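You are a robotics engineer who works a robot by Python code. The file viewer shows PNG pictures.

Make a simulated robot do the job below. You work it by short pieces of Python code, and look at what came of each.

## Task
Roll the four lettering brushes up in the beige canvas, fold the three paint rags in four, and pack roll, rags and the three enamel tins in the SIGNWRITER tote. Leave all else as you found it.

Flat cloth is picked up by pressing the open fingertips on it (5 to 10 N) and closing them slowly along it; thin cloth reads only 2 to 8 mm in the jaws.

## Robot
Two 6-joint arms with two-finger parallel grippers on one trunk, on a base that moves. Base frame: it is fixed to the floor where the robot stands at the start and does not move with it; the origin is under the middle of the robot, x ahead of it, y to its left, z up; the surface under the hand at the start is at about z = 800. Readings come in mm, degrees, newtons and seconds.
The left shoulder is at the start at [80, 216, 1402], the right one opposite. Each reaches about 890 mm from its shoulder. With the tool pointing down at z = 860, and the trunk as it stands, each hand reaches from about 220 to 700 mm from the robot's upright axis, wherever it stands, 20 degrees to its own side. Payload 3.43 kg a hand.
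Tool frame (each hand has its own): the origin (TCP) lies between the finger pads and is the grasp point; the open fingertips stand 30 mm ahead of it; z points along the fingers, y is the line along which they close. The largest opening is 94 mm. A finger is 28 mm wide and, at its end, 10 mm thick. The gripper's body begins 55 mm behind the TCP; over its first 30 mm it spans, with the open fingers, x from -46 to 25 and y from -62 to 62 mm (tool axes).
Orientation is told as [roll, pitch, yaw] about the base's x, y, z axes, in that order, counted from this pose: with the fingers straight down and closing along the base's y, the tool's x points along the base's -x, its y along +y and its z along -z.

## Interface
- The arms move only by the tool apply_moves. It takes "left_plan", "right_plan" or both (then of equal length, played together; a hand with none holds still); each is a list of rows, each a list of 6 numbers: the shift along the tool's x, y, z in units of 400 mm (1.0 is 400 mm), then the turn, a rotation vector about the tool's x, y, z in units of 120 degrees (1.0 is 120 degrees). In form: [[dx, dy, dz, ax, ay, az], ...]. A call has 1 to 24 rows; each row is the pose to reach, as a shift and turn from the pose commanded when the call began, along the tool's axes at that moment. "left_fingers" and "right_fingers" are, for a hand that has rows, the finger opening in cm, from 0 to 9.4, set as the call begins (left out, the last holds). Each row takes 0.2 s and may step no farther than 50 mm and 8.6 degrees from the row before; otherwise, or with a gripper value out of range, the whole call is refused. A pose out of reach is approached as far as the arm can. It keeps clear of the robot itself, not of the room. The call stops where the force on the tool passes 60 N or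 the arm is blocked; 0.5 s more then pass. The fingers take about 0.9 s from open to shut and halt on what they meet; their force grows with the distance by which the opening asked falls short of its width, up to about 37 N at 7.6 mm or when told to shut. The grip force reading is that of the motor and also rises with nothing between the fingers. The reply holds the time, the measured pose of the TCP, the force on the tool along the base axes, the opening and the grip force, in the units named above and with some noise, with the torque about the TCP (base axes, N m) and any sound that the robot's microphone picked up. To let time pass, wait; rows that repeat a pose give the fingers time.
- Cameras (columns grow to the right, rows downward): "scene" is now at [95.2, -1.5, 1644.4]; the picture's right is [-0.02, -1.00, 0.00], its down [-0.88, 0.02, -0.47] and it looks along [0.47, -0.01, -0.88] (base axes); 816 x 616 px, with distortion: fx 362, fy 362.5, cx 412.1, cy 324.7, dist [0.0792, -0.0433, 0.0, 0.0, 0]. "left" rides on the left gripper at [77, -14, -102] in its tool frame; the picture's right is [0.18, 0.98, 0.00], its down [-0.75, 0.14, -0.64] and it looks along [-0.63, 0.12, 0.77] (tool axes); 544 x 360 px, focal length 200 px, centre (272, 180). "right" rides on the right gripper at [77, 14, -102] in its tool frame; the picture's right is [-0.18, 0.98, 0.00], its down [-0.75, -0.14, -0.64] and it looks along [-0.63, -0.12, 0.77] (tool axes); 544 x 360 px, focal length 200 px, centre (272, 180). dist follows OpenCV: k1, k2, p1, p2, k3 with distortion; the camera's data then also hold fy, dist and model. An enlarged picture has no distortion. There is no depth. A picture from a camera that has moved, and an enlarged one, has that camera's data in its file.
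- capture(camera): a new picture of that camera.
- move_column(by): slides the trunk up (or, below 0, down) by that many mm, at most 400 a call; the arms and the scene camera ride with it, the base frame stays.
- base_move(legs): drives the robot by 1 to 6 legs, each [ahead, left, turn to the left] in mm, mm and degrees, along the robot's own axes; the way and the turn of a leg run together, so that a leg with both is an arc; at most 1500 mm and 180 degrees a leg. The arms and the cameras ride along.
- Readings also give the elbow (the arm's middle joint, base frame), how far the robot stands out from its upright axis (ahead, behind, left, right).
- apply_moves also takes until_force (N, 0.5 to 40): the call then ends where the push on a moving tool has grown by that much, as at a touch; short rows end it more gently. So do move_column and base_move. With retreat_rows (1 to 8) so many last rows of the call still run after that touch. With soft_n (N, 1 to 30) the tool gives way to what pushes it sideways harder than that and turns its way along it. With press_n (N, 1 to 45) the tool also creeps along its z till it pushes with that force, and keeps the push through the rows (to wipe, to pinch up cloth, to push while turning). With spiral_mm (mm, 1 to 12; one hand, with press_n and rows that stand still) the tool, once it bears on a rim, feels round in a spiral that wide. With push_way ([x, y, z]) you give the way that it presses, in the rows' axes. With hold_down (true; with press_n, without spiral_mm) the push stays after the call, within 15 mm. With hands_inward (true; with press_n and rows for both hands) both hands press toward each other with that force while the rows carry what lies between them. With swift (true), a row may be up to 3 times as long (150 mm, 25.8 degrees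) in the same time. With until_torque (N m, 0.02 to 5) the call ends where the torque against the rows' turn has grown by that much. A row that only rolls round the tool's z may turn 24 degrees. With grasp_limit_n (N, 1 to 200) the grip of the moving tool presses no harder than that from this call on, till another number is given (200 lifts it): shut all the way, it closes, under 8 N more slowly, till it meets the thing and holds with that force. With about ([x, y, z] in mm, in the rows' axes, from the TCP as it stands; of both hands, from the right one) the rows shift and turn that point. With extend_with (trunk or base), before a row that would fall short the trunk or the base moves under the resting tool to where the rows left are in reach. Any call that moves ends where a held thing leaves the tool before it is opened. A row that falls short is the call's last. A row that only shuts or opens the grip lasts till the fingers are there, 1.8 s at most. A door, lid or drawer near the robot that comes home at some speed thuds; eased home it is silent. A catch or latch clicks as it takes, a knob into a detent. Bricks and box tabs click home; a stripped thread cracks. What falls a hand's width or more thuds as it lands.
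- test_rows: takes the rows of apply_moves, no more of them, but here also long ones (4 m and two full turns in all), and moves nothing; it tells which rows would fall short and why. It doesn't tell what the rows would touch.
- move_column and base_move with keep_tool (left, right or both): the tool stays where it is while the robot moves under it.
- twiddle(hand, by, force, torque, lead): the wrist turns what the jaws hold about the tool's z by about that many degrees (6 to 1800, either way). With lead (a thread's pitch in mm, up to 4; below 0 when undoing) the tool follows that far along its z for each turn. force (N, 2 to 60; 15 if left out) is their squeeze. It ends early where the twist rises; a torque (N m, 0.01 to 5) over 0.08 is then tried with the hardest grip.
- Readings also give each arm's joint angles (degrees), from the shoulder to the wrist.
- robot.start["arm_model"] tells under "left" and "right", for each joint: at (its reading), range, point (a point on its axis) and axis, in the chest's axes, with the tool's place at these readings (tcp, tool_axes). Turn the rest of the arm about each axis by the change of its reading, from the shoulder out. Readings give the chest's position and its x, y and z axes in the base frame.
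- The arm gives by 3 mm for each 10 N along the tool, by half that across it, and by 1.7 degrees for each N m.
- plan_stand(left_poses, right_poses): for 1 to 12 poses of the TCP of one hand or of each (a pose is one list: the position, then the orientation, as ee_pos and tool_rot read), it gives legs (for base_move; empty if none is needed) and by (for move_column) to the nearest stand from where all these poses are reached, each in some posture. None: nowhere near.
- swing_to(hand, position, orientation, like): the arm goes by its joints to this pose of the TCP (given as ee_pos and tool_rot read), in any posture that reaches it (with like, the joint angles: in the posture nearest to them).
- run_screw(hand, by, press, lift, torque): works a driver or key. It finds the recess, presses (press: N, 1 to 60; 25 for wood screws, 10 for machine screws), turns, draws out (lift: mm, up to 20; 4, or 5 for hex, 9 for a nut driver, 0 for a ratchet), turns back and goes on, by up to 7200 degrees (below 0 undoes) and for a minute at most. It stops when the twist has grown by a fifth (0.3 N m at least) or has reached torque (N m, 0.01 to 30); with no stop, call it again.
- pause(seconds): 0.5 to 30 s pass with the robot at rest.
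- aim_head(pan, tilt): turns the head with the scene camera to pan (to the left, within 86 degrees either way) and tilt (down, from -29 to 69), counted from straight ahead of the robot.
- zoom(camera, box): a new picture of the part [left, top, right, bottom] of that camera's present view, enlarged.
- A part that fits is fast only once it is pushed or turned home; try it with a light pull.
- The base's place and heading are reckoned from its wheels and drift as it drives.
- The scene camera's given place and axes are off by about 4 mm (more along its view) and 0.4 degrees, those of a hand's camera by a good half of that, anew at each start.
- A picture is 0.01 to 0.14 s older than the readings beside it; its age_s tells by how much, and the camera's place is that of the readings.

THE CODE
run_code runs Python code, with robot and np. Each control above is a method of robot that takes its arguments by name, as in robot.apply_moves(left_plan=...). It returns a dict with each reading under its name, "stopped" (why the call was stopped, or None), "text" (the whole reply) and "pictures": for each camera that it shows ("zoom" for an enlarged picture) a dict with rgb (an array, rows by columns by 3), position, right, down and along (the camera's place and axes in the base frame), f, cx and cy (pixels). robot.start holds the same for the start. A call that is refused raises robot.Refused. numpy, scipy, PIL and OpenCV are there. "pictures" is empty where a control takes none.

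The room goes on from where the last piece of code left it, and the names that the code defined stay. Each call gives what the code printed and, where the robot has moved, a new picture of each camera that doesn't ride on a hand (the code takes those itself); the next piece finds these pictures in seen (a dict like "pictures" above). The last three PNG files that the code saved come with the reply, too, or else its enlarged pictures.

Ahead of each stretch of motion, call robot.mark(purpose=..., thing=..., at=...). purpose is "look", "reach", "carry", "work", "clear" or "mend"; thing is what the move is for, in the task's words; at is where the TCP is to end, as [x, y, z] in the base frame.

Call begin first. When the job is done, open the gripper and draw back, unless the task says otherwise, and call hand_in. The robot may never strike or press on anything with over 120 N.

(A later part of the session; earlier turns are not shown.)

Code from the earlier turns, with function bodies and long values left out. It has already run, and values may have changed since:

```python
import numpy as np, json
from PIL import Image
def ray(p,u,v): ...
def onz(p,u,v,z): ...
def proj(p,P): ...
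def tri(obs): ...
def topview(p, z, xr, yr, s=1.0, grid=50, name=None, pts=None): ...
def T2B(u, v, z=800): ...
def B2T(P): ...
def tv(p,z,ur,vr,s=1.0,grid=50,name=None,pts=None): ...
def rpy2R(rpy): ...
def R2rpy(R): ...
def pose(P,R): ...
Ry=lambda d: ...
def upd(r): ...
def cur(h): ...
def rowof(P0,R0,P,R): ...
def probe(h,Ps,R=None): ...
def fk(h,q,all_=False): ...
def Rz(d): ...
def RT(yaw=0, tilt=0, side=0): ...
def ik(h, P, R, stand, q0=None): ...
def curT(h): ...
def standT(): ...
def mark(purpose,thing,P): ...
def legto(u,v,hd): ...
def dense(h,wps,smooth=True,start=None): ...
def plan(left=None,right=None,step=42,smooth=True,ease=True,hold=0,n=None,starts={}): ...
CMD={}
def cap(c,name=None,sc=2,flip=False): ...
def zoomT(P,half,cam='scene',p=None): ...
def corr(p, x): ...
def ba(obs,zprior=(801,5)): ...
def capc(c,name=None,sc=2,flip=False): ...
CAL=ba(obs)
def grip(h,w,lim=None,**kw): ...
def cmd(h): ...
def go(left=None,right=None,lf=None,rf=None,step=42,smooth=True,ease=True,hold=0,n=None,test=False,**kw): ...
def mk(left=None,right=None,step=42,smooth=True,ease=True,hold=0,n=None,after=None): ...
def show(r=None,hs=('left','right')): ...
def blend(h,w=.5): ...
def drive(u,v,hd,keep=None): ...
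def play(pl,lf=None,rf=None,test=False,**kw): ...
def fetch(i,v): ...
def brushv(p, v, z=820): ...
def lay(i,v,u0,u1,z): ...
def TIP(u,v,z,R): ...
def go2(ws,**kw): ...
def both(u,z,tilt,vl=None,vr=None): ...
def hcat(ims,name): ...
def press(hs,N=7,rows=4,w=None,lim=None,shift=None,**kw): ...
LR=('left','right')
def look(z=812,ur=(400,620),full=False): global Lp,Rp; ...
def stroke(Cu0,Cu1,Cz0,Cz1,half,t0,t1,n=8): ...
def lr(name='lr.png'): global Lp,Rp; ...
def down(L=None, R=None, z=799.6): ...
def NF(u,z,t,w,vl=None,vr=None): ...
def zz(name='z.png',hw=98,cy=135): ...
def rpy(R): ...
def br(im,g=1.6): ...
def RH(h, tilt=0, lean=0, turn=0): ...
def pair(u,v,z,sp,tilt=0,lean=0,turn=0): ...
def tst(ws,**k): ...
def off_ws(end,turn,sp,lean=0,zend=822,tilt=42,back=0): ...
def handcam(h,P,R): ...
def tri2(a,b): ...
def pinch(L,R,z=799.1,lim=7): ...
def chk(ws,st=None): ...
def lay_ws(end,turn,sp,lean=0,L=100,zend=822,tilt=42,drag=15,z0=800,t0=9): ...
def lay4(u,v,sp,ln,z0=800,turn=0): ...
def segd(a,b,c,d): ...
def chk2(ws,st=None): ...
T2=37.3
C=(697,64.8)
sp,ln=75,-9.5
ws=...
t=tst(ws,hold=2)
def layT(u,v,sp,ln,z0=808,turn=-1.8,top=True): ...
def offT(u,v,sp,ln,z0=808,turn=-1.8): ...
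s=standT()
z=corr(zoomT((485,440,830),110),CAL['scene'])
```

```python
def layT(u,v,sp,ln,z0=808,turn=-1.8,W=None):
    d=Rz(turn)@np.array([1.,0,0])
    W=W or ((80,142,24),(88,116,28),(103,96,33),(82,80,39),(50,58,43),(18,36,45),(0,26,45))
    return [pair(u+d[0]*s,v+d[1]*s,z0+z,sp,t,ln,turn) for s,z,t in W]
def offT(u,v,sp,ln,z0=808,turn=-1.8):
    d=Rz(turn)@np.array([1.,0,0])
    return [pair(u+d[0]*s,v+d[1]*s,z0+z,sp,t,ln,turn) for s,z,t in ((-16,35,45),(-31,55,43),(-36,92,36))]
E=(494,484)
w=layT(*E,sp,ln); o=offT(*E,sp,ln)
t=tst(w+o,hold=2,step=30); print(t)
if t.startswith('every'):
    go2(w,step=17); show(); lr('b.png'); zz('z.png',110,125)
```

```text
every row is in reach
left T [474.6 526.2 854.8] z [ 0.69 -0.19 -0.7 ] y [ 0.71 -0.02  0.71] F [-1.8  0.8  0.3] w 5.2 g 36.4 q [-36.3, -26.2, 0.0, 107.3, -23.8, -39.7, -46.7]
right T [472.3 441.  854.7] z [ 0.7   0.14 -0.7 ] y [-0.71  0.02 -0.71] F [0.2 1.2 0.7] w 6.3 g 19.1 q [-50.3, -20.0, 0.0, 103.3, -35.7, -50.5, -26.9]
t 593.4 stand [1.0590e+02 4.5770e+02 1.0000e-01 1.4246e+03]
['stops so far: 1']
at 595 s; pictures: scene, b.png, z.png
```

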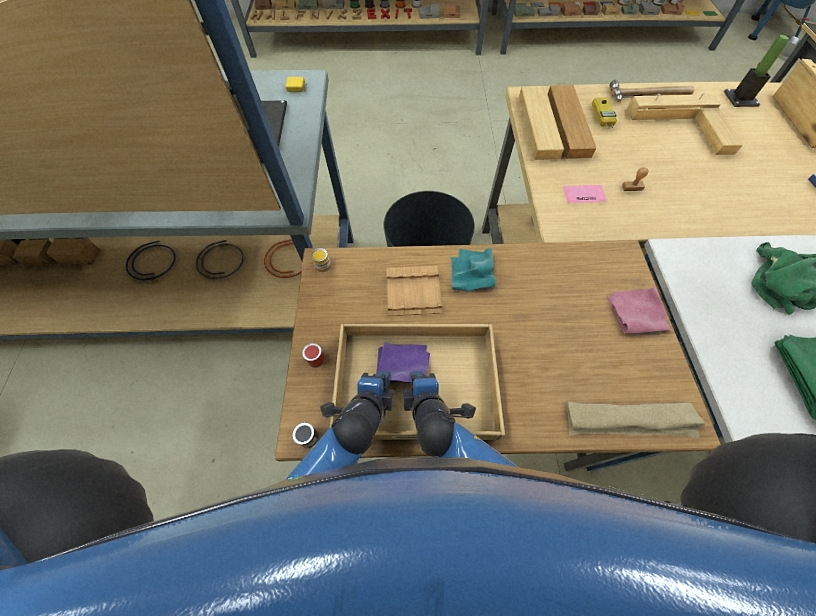

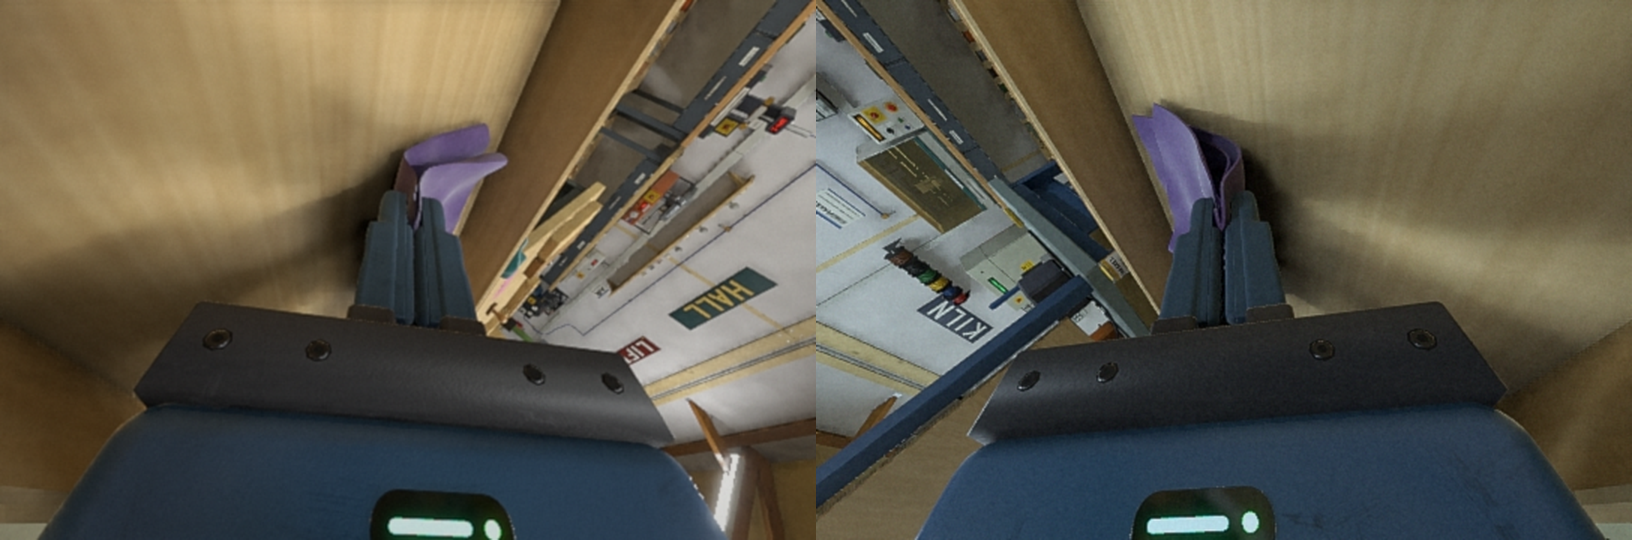

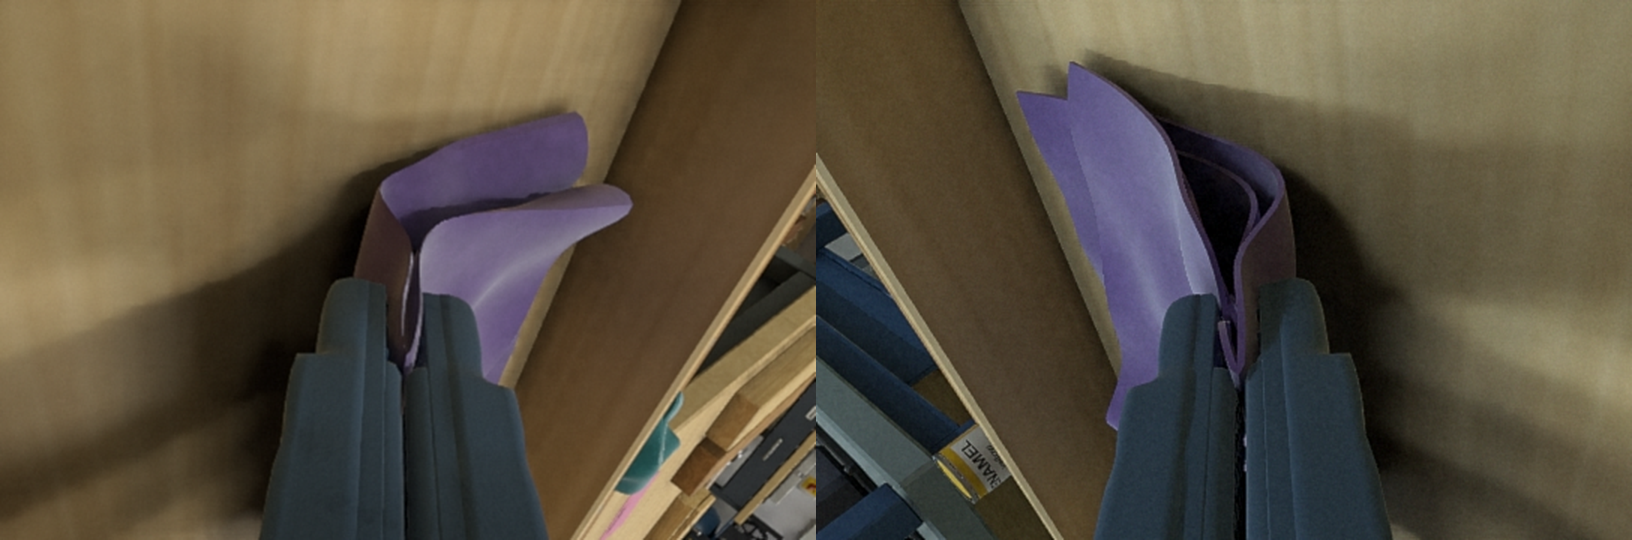

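```python
mark('clear','purple paint rag',o[-1][0][0])
go([cmd('left')],[cmd('right')],lf=26,rf=26,n=1,hold=1,grasp_limit_n=200)
go2(o,step=16,ease=False); show()
z=corr(zoomT((500,440,820),75),CAL['scene']); Image.fromarray(z['rgb']).save('a.png')
lr('b.png')
z2=corr(zoomT((820,270,810),35),CAL['scene']); z3=corr(zoomT((675,-150,810),35),CAL['scene'])
hcat([tv(z2,804,(720,930),(170,370),3.6,50),tv(z3,804,(570,780),(-250,-50),3.6,50)],'c.png')
```

```text
left T [441.7 528.  923.9] z [ 0.57 -0.18 -0.8 ] y [ 0.81 -0.03  0.59] F [-1.5  1.2  0.7] w 26.2 g 0.1 q [-37.9, -29.3, 0.0, 125.5, -13.7, -61.7, -54.3]
right T [439.3 443.4 924.4] z [ 0.58  0.15 -0.8 ] y [-0.81  0.03 -0.59] F [-1.4  1.3 -0.3] w 26.4 g 0.0 q [-52.1, -22.1, 0.0, 121.2, -22.9, -69.8, -37.0]
t 597.3 stand [1.0590e+02 4.5770e+02 1.0000e-01 1.4246e+03]
['stops so far: 1']
at 597 s; pictures: scene, a.png, b.png, c.png
```

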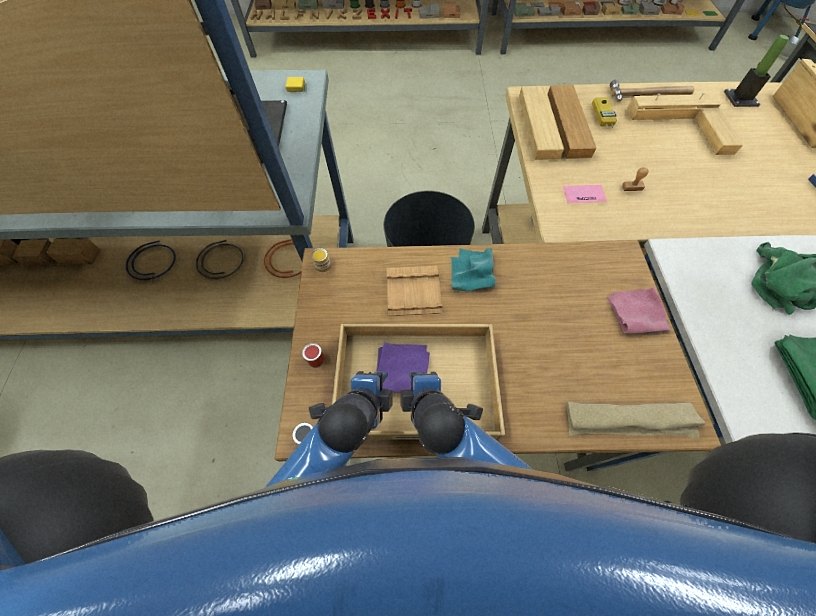

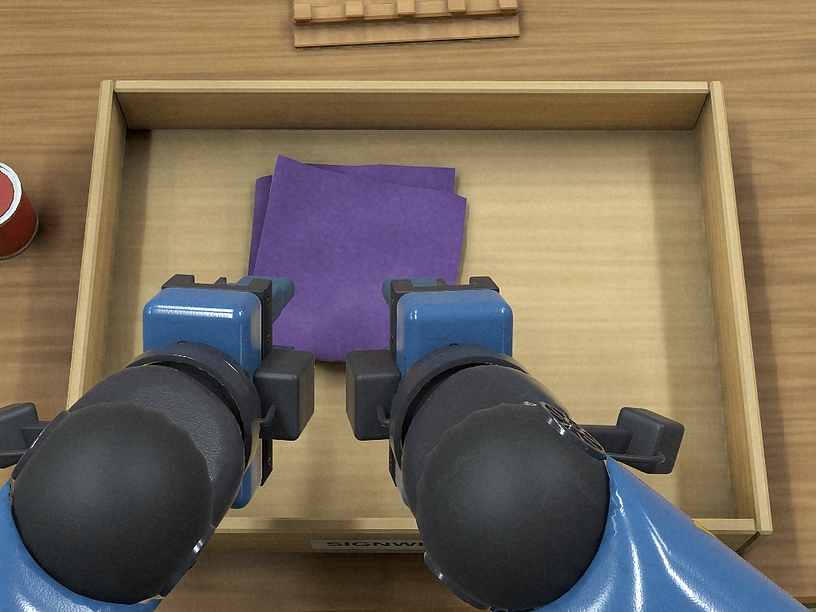

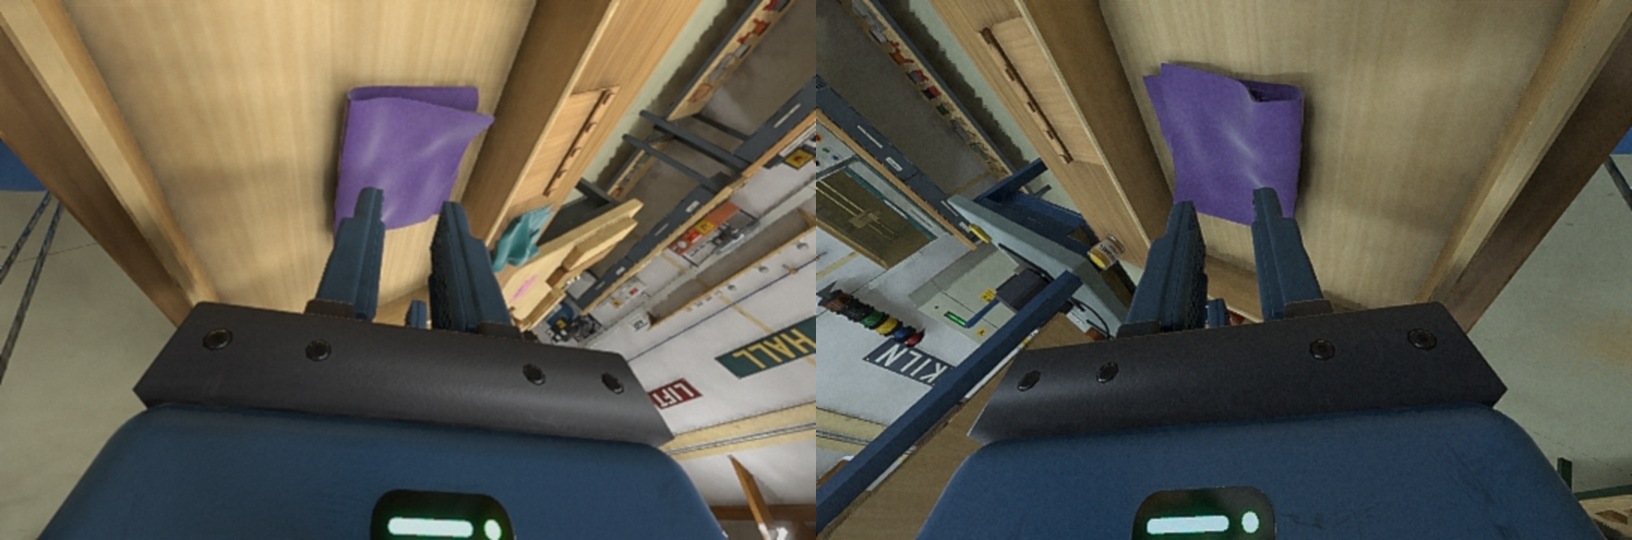

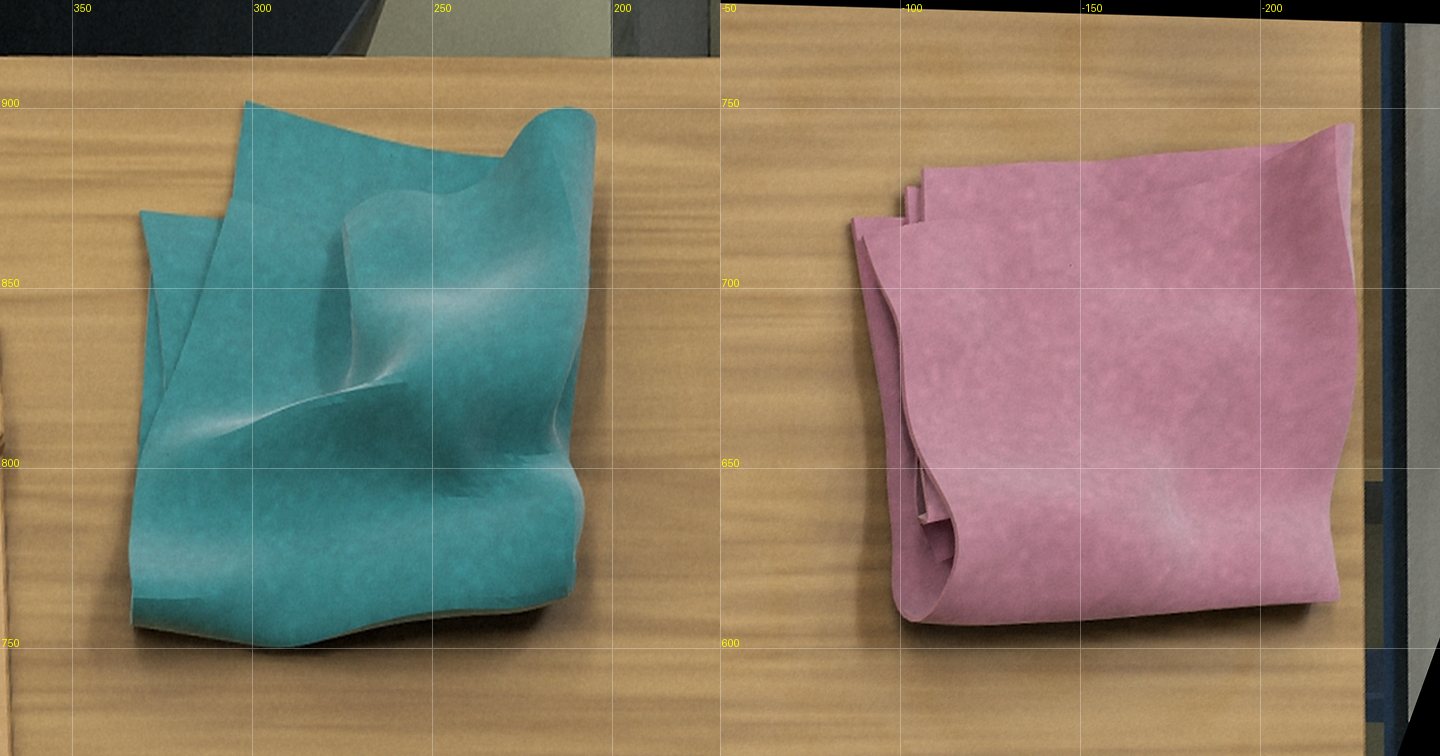

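```python
mark('reach','teal paint rag',(778,310,835))
drive(186,290,0)
z2=corr(zoomT((820,270,810),35),CAL['scene'])
tv(z2,804,(720,930),(170,370),3.6,50,'a.png')
ws=[pair(640,275,895,76,20,-9.5,0),pair(755,272,868,76,4,-9.5,0),pair(777,272,845,76,0,-9.5,0)]
chk2(ws+[pair(780,272,804,75,0,-9.5,0)])
t=tst(ws,hold=2); print(t)
if t.startswith('every'):
    go2(ws,lf=50,rf=50); show(); lr('b.png'); zz('z.png',120,130)
```

```text
-27 el 109 w  -84 r  -64 e   0 |  -23 el 111 w  -84 r  -69 e   0 |  foreL-handR 152 foreR-handL 153 fore-fore 155
 -18 el  72 w  -89 r  -72 e   0 |  -15 el  75 w  -90 r  -75 e   0 |  foreL-handR 148 foreR-handL 151 fore-fore 152
 -17 el  56 w  -84 r  -74 e   0 |  -14 el  59 w  -86 r  -77 e   0 |  foreL-handR 147 foreR-handL 146 fore-fore 148
 -17 el  42 w  -74 r  -76 e   0 |  -14 el  46 w  -76 r  -79 e   0 |  foreL-handR 145 foreR-handL 143 fore-fore 147
every row is in reach
left T [776.5 316.1 875. ] z [ 0.   -0.17 -0.99] y [ 1. -0.  0.] F [0.1 0.  1.5] w 50.2 g 0.0 q [-16.9, 30.9, 0.0, 55.7, 9.1, -83.8, -73.9]
right T [776.7 229.3 875.1] z [-0.    0.17 -0.99] y [-1. -0. -0.] F [-0.7 -1.  -0.6] w 50.4 g 0.1 q [-13.4, 29.2, 0.0, 58.6, 9.4, -85.6, -77.2]
t 602.1 stand [ 1.8710e+02  2.8920e+02 -1.0000e-01  1.4246e+03]
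['stops so far: 1']
at 602 s; pictures: scene, a.png, b.png, z.png
```

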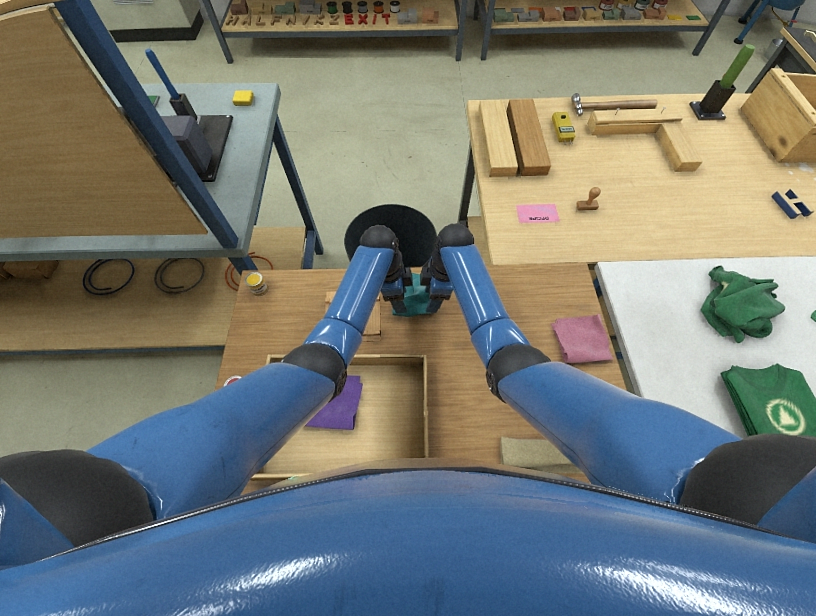

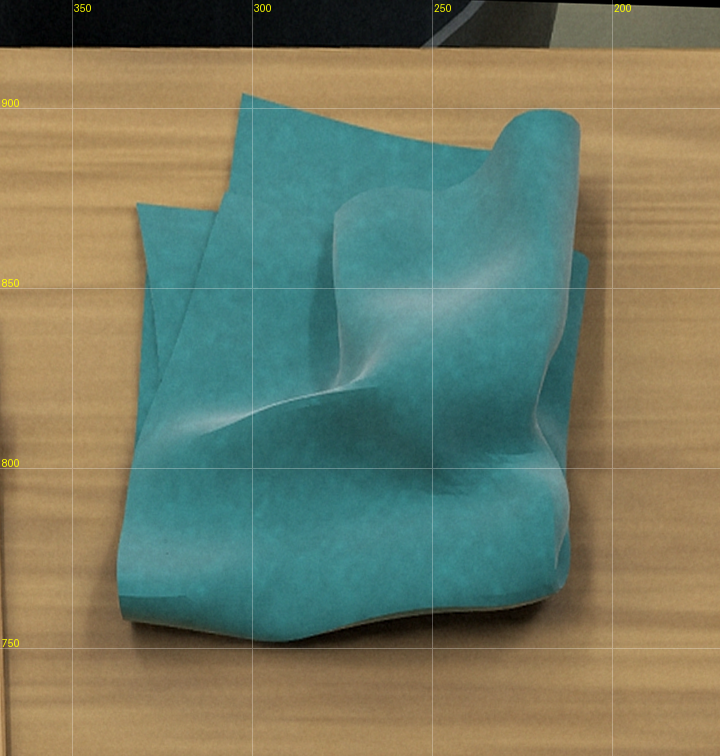

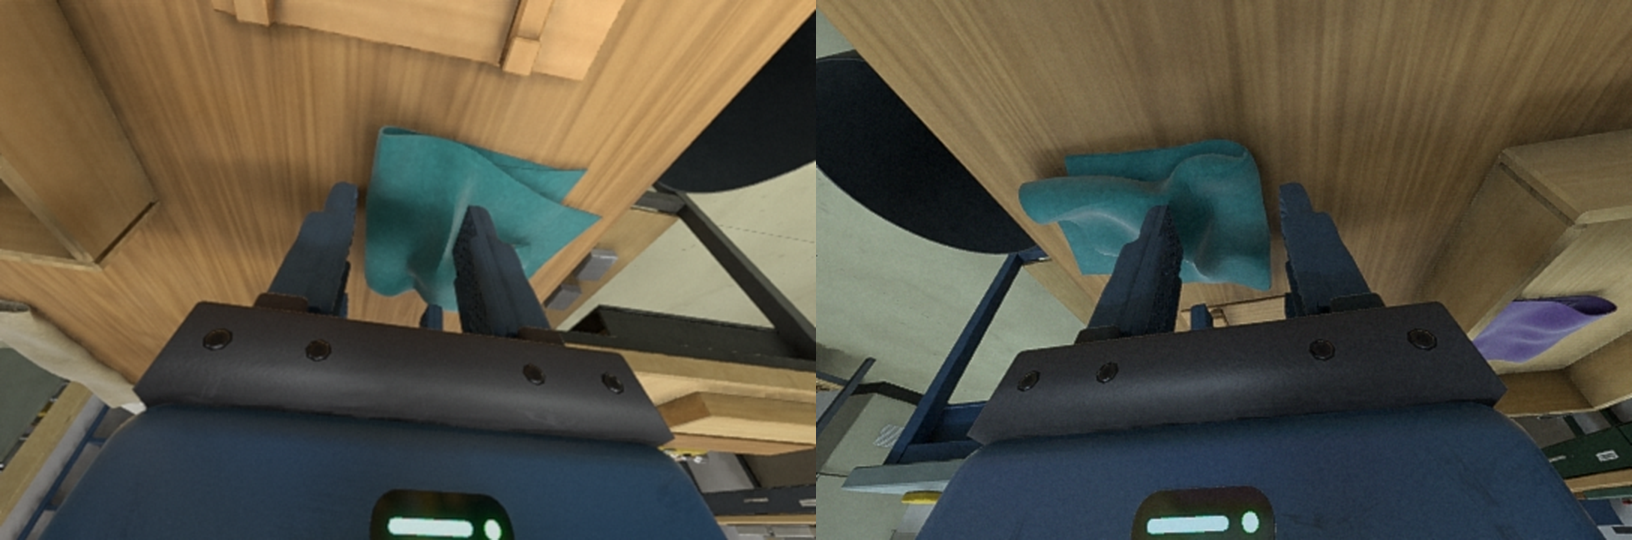

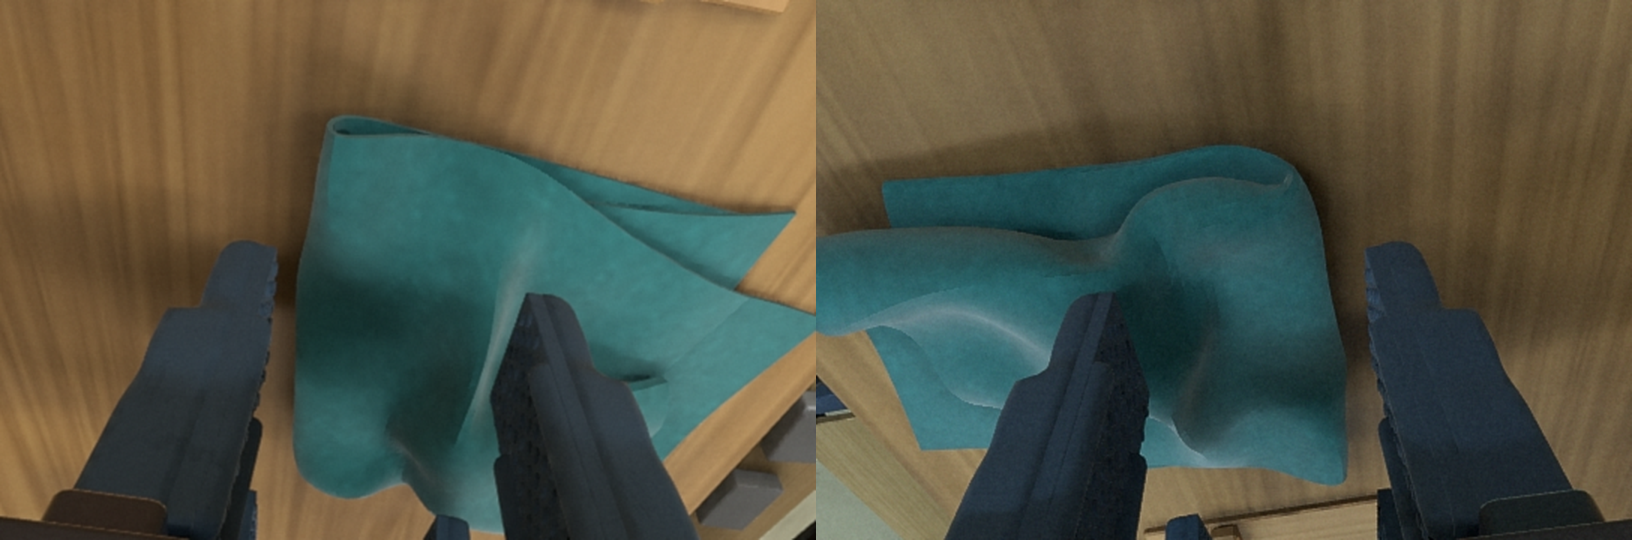

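```python
zl=corr(robot.zoom(camera='left',box=[157,50,397,210])['pictures']['zoom'],CAL['left']); zr=corr(robot.zoom(camera='right',box=[147,50,387,210])['pictures']['zoom'],CAL['right'])
hcat([tv(p,808,(730,920),(190,350),4.5,10) for p in (zl,zr)],'a.png')
```

```text
at 602 s; pictures: a.png
```

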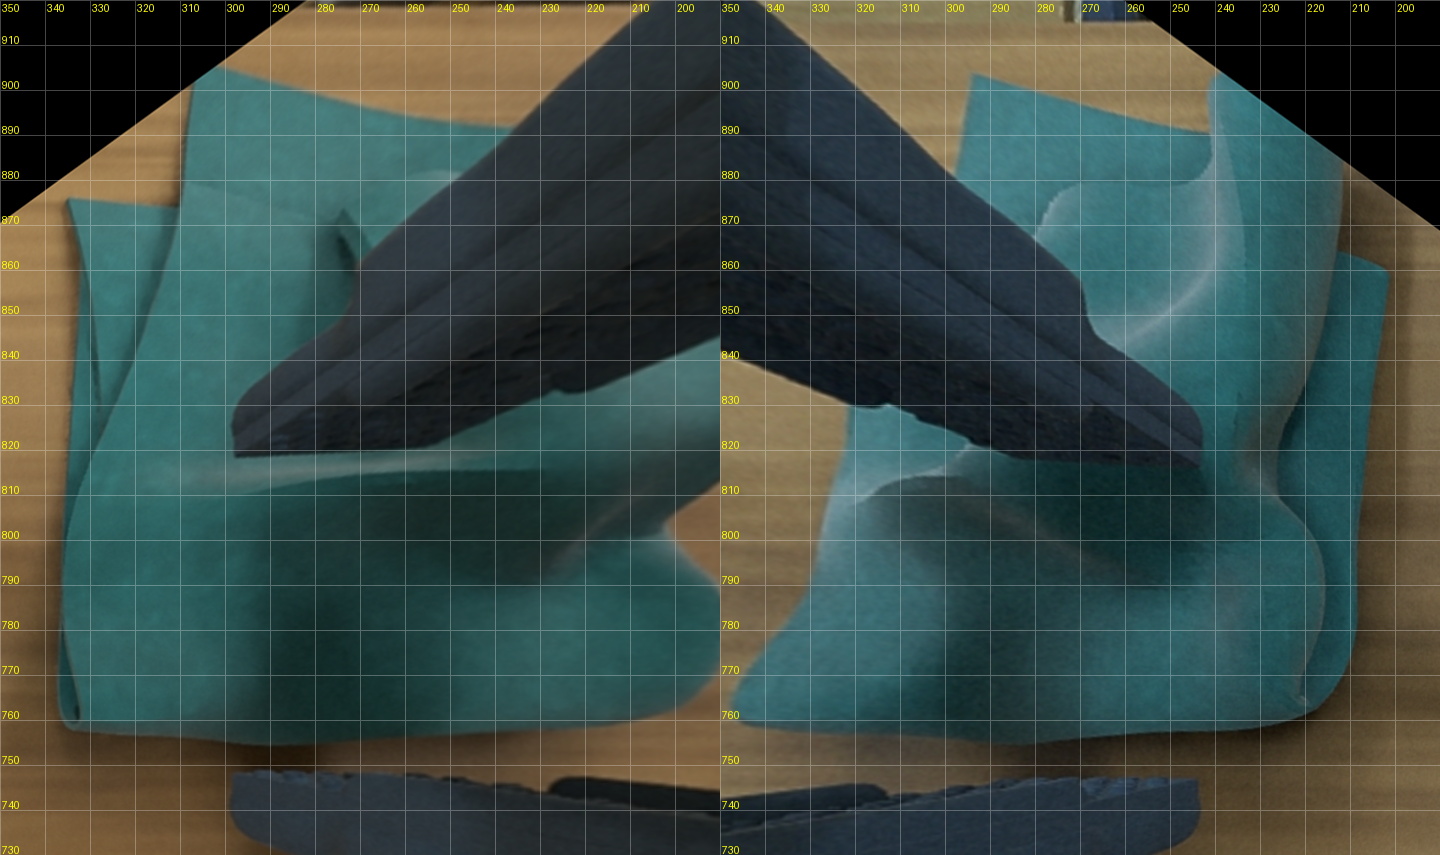

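```python
C=(776.3,274); sp,ln=75,-9.5; TT=1.5
go2([pair(*C,z,sp,0,ln,TT) for z in (822,808,801.6)],lf=45,rf=45,step=10,ease=False,smooth=False); show()
zz('a.png',110,125)
grip(LR,14,7); zz('b.png',110,125); grip(LR,0,200); CMD.clear(); show()
zz('z.png',110,125)
```

```text
left T [775.  316.8 834.8] z [ 0.01 -0.16 -0.99] y [1.   0.02 0.01] F [2.1 0.7 6.5] w 45.4 g 0.5 q [-16.9, 33.1, 0.0, 44.2, 9.3, -74.3, -74.0]
right T [777.6 231.8 834.6] z [-0.    0.17 -0.99] y [-1.   -0.02 -0.  ] F [-0.7 -0.2  3.1] w 45.4 g 0.4 q [-13.6, 32.3, 0.0, 45.7, 9.7, -76.0, -80.0]
t 603.5 stand [ 1.8700e+02  2.8930e+02 -1.0000e-01  1.4248e+03]
['stops so far: 1']
left T [777.2 315.7 838.4] z [ 0.01 -0.17 -0.99] y [1.   0.03 0.01] F [ 1.  -0.6  9.6] w 4.0 g 13.7 q [-16.9, 33.0, 0.0, 45.3, 9.3, -74.8, -73.7]
right T [779.4 232.  835.1] z [ 0.    0.16 -0.99] y [-1.   -0.03 -0.01] F [-1.5 -1.3  1.6] w 7.0 g 9.9 q [-13.8, 32.4, 0.0, 45.7, 9.1, -76.0, -80.0]
t 612.5 stand [ 1.8710e+02  2.8920e+02 -1.0000e-01  1.4246e+03]
['stops so far: 1']
at 613 s; pictures: scene, a.png, b.png, z.png
```

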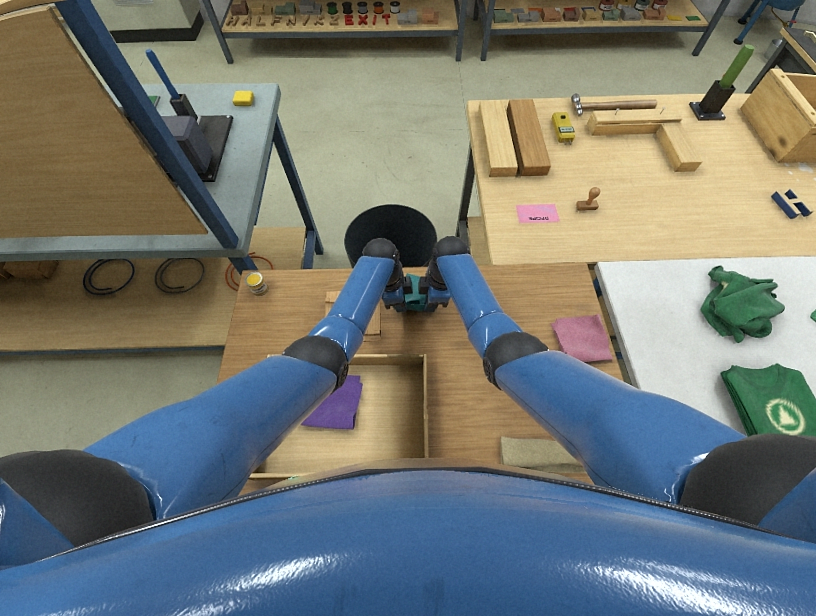

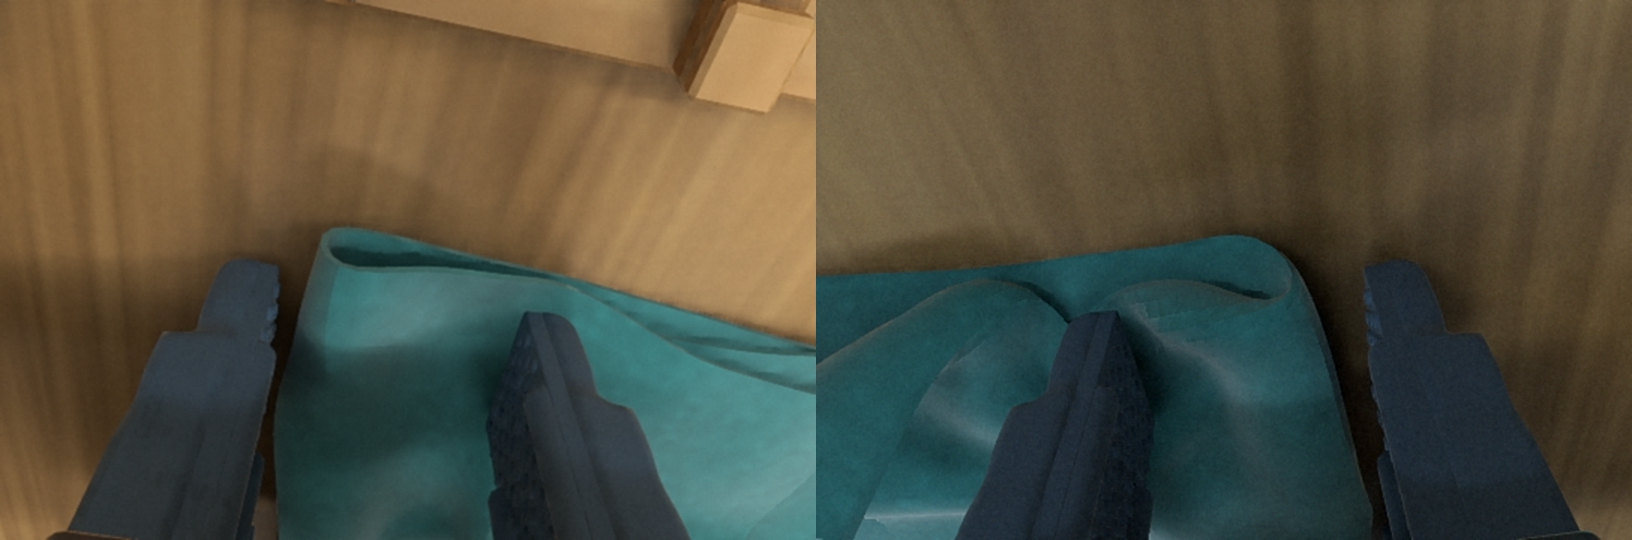

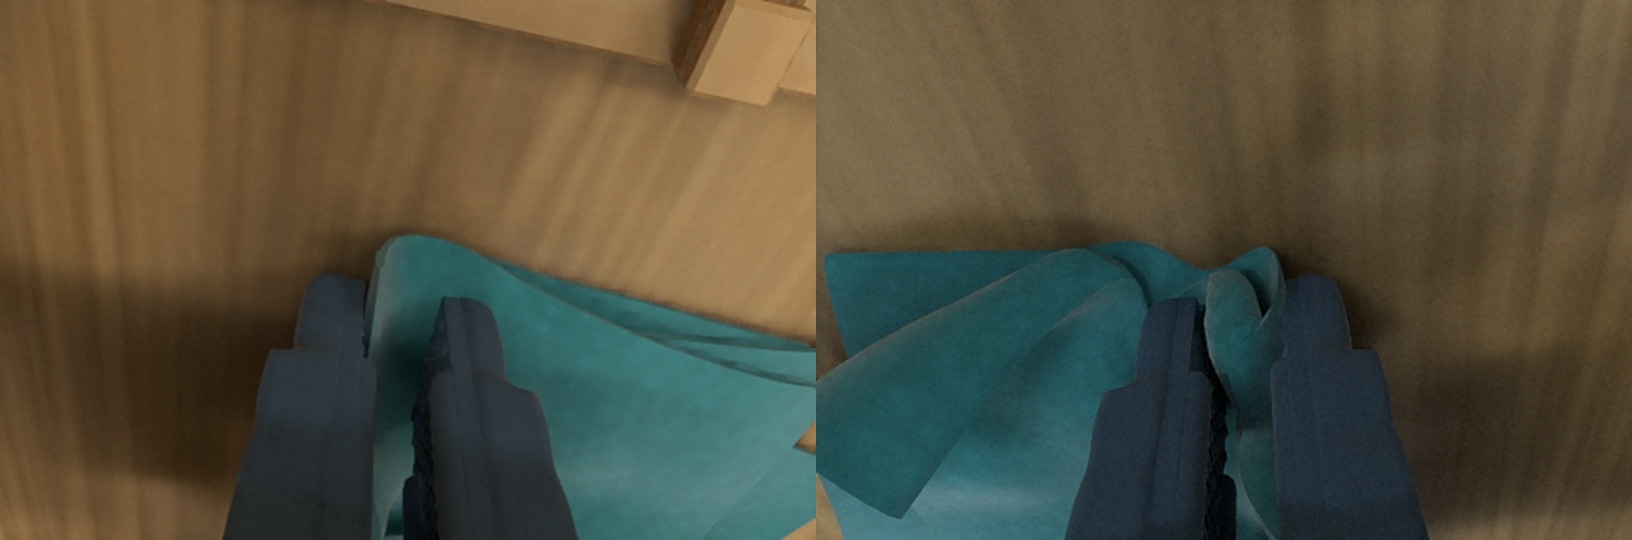

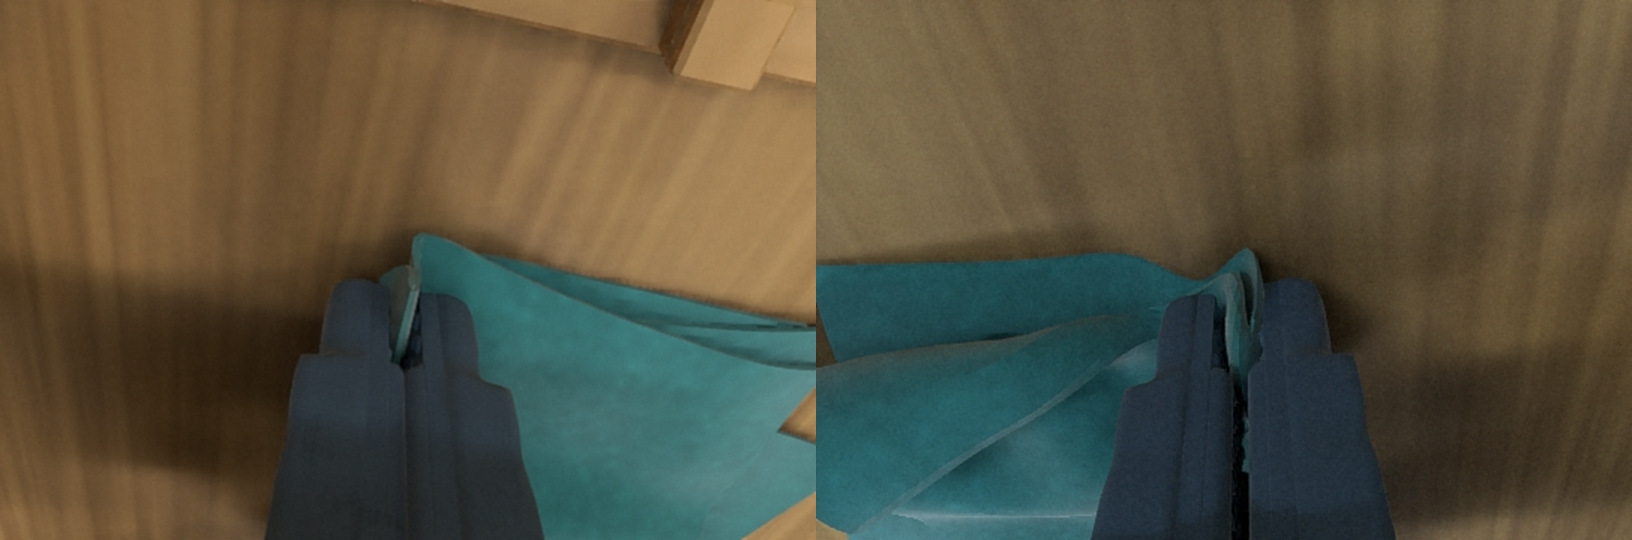

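```python
mark('carry','teal paint rag',(475,392,855))
go2([pair(777,274,818,sp,0,ln,TT),pair(782,274,852,sp,3,ln,TT)],lf=0,rf=0,step=12); show()
zz('z.png',110,115)
z2=corr(zoomT((810,270,820),35),CAL['scene']); Image.fromarray(z2['rgb']).save('a.png')
```

```text
left T [778.2 316.8 877.1] z [ 0.04 -0.16 -0.99] y [1.   0.03 0.04] F [ 1.3 -1.3  0. ] w 4.0 g 13.4 q [-17.1, 29.3, 0.0, 58.8, 8.2, -83.0, -72.1]
right T [781.5 231.8 880. ] z [ 0.04  0.17 -0.99] y [-1.   -0.03 -0.05] F [-1.1  0.9 -1.5] w 6.1 g 6.2 q [-13.8, 28.3, 0.0, 61.0, 8.8, -84.7, -78.6]
t 614.0 stand [ 1.8710e+02  2.8920e+02 -1.0000e-01  1.4246e+03]
['stops so far: 1']
at 614 s; pictures: scene, z.png, a.png
```

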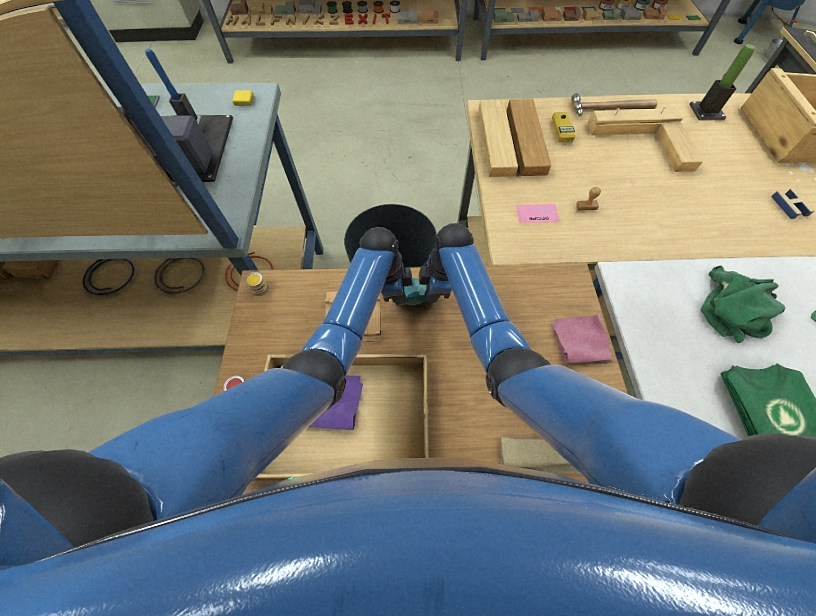

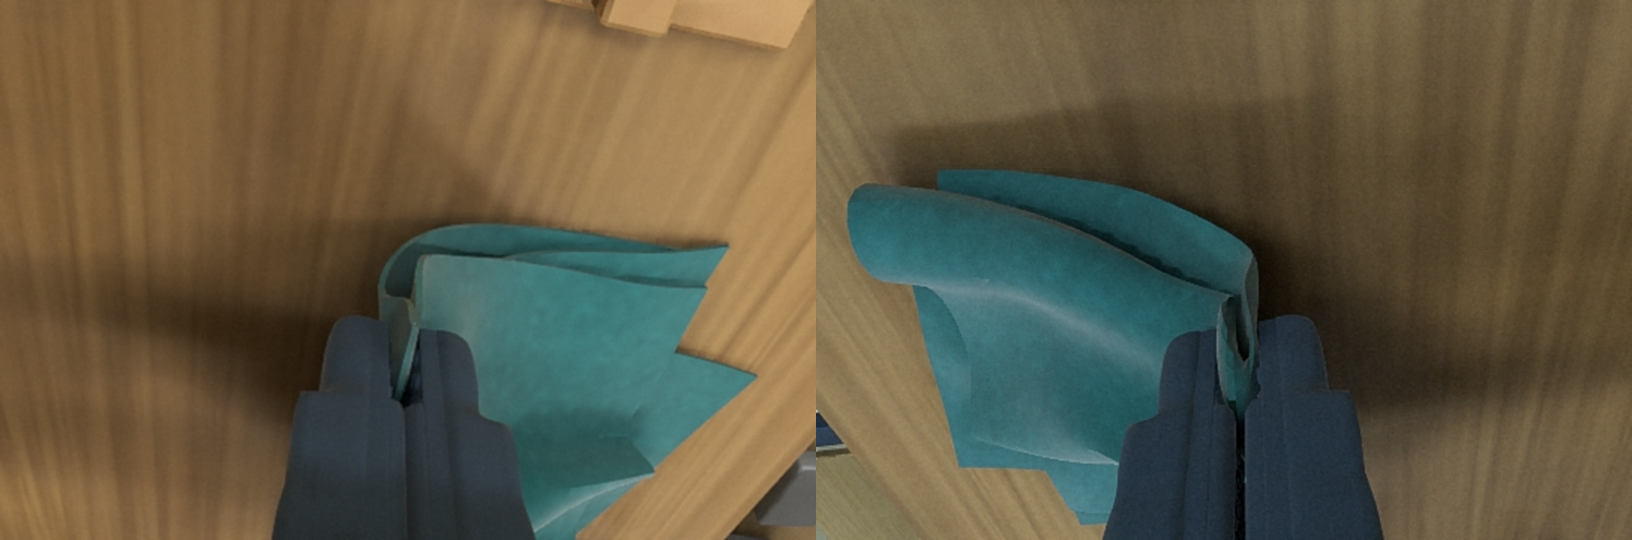

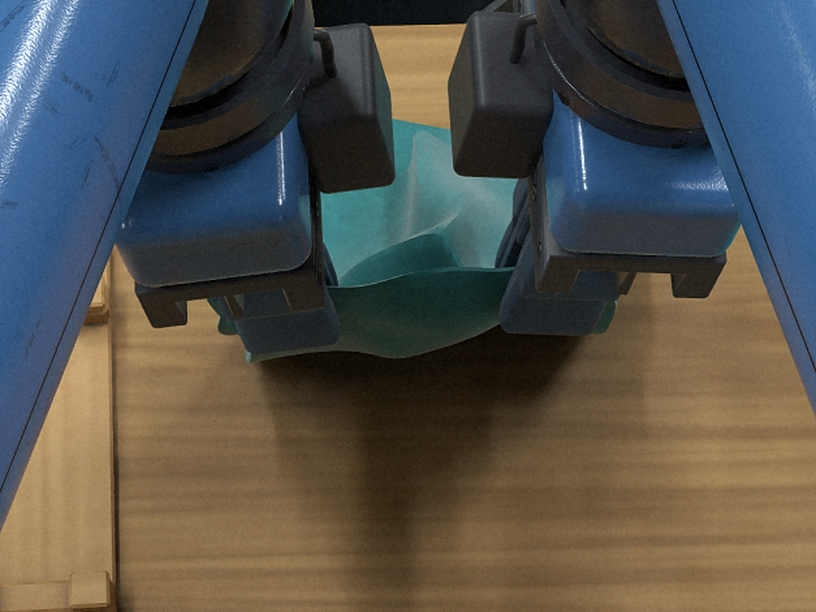

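```python
zl=corr(robot.zoom(camera='left',box=[217,70,397,190])['pictures']['zoom'],CAL['left']); zr=corr(robot.zoom(camera='right',box=[147,50,327,170])['pictures']['zoom'],CAL['right'])
hcat([tv(p,803,(730,920),(190,350),4.5,10) for p in (zl,zr)],'a.png')
zl2=robot.zoom(camera='left',box=[255,90,330,140])['pictures']['zoom']
Image.fromarray(zl2['rgb']).resize((1200,800),Image.LANCZOS).point(lambda x:min(255,int(255*(x/255)**.7))).save('b.png')
```

```text
at 614 s; pictures: a.png, b.png
```

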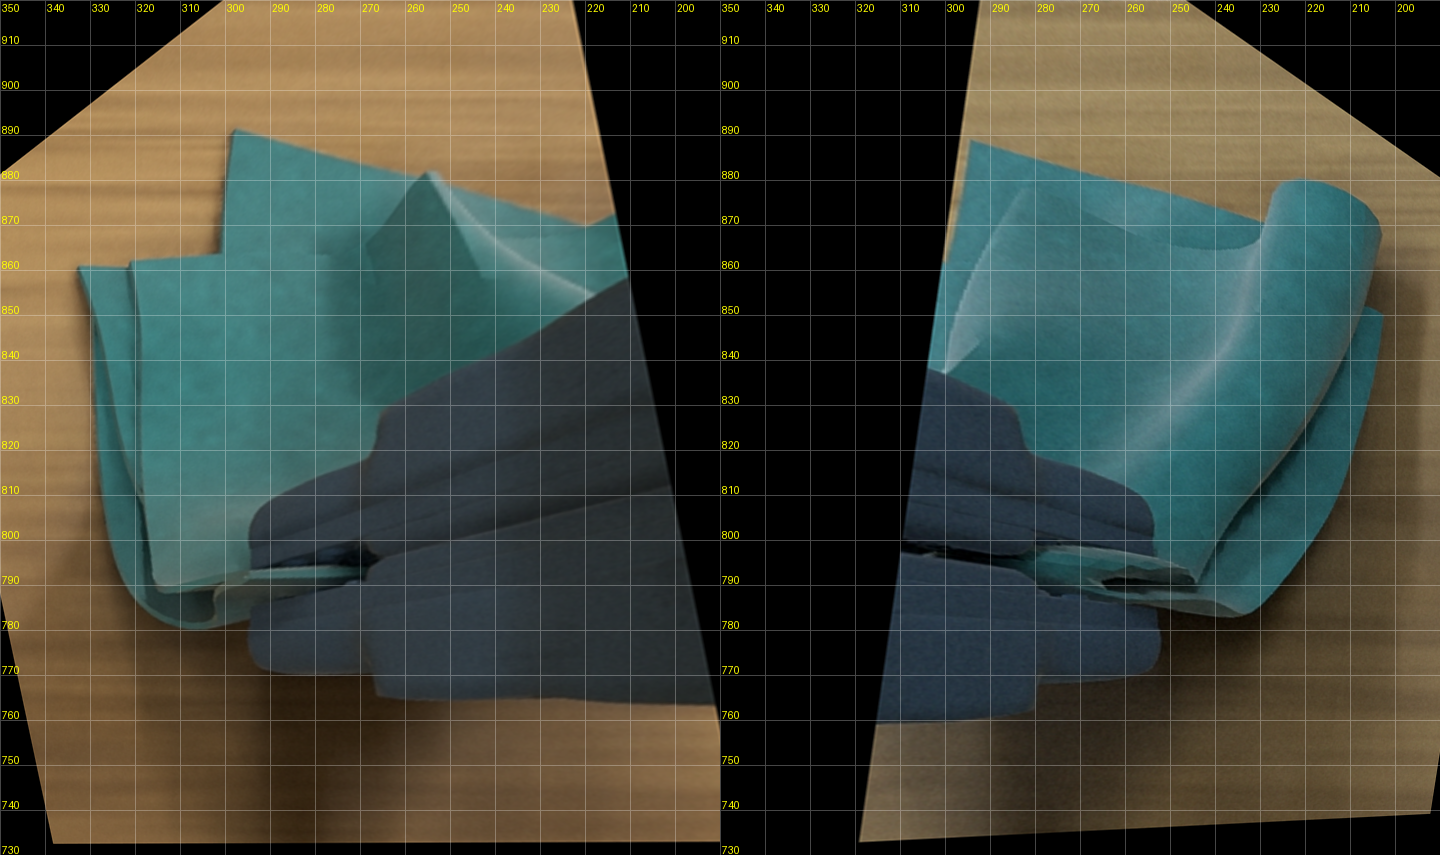

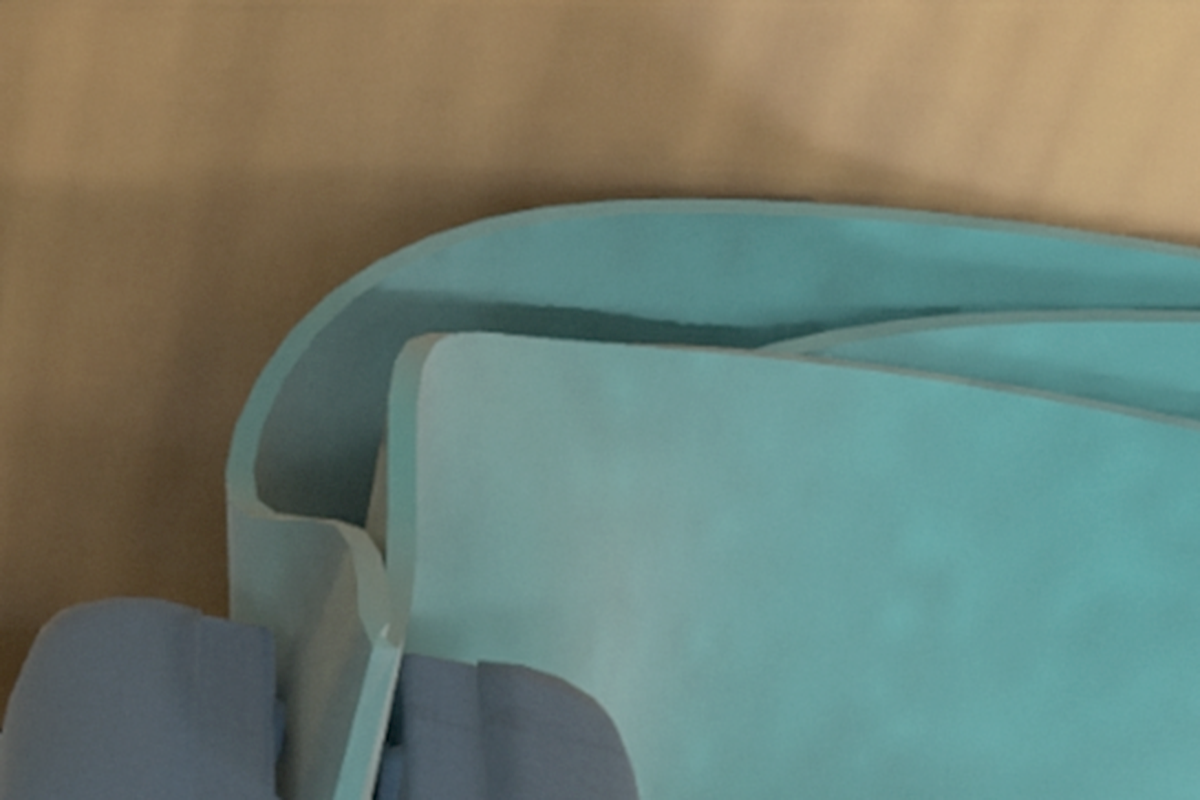

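```python
go2([pair(784,274,890,sp,5,ln,TT),pair(778,275,935,sp,10,ln,1),pair(755,280,975,sp,17,ln,0)],step=16); show()
zz('z.png',110,105)
z2=corr(zoomT((760,280,910),40),CAL['scene']); Image.fromarray(z2['rgb']).save('a.png')
```

```text
left T [ 745.8  321.7 1001.9] z [ 0.29 -0.16 -0.94] y [0.96 0.   0.29] F [-2.  -0.3  0.7] w 4.0 g 12.8 q [-19.6, 17.6, 0.0, 98.3, 3.3, -96.9, -70.7]
right T [ 745.9  237.1 1002.9] z [ 0.29  0.17 -0.94] y [-0.96 -0.   -0.29] F [-1.5  0.7 -1.5] w 6.0 g 5.7 q [-17.1, 16.6, 0.0, 99.8, 4.3, -97.4, -73.4]
t 616.3 stand [ 1.8710e+02  2.8920e+02 -1.0000e-01  1.4246e+03]
['stops so far: 1']
at 617 s; pictures: scene, z.png, a.png
```

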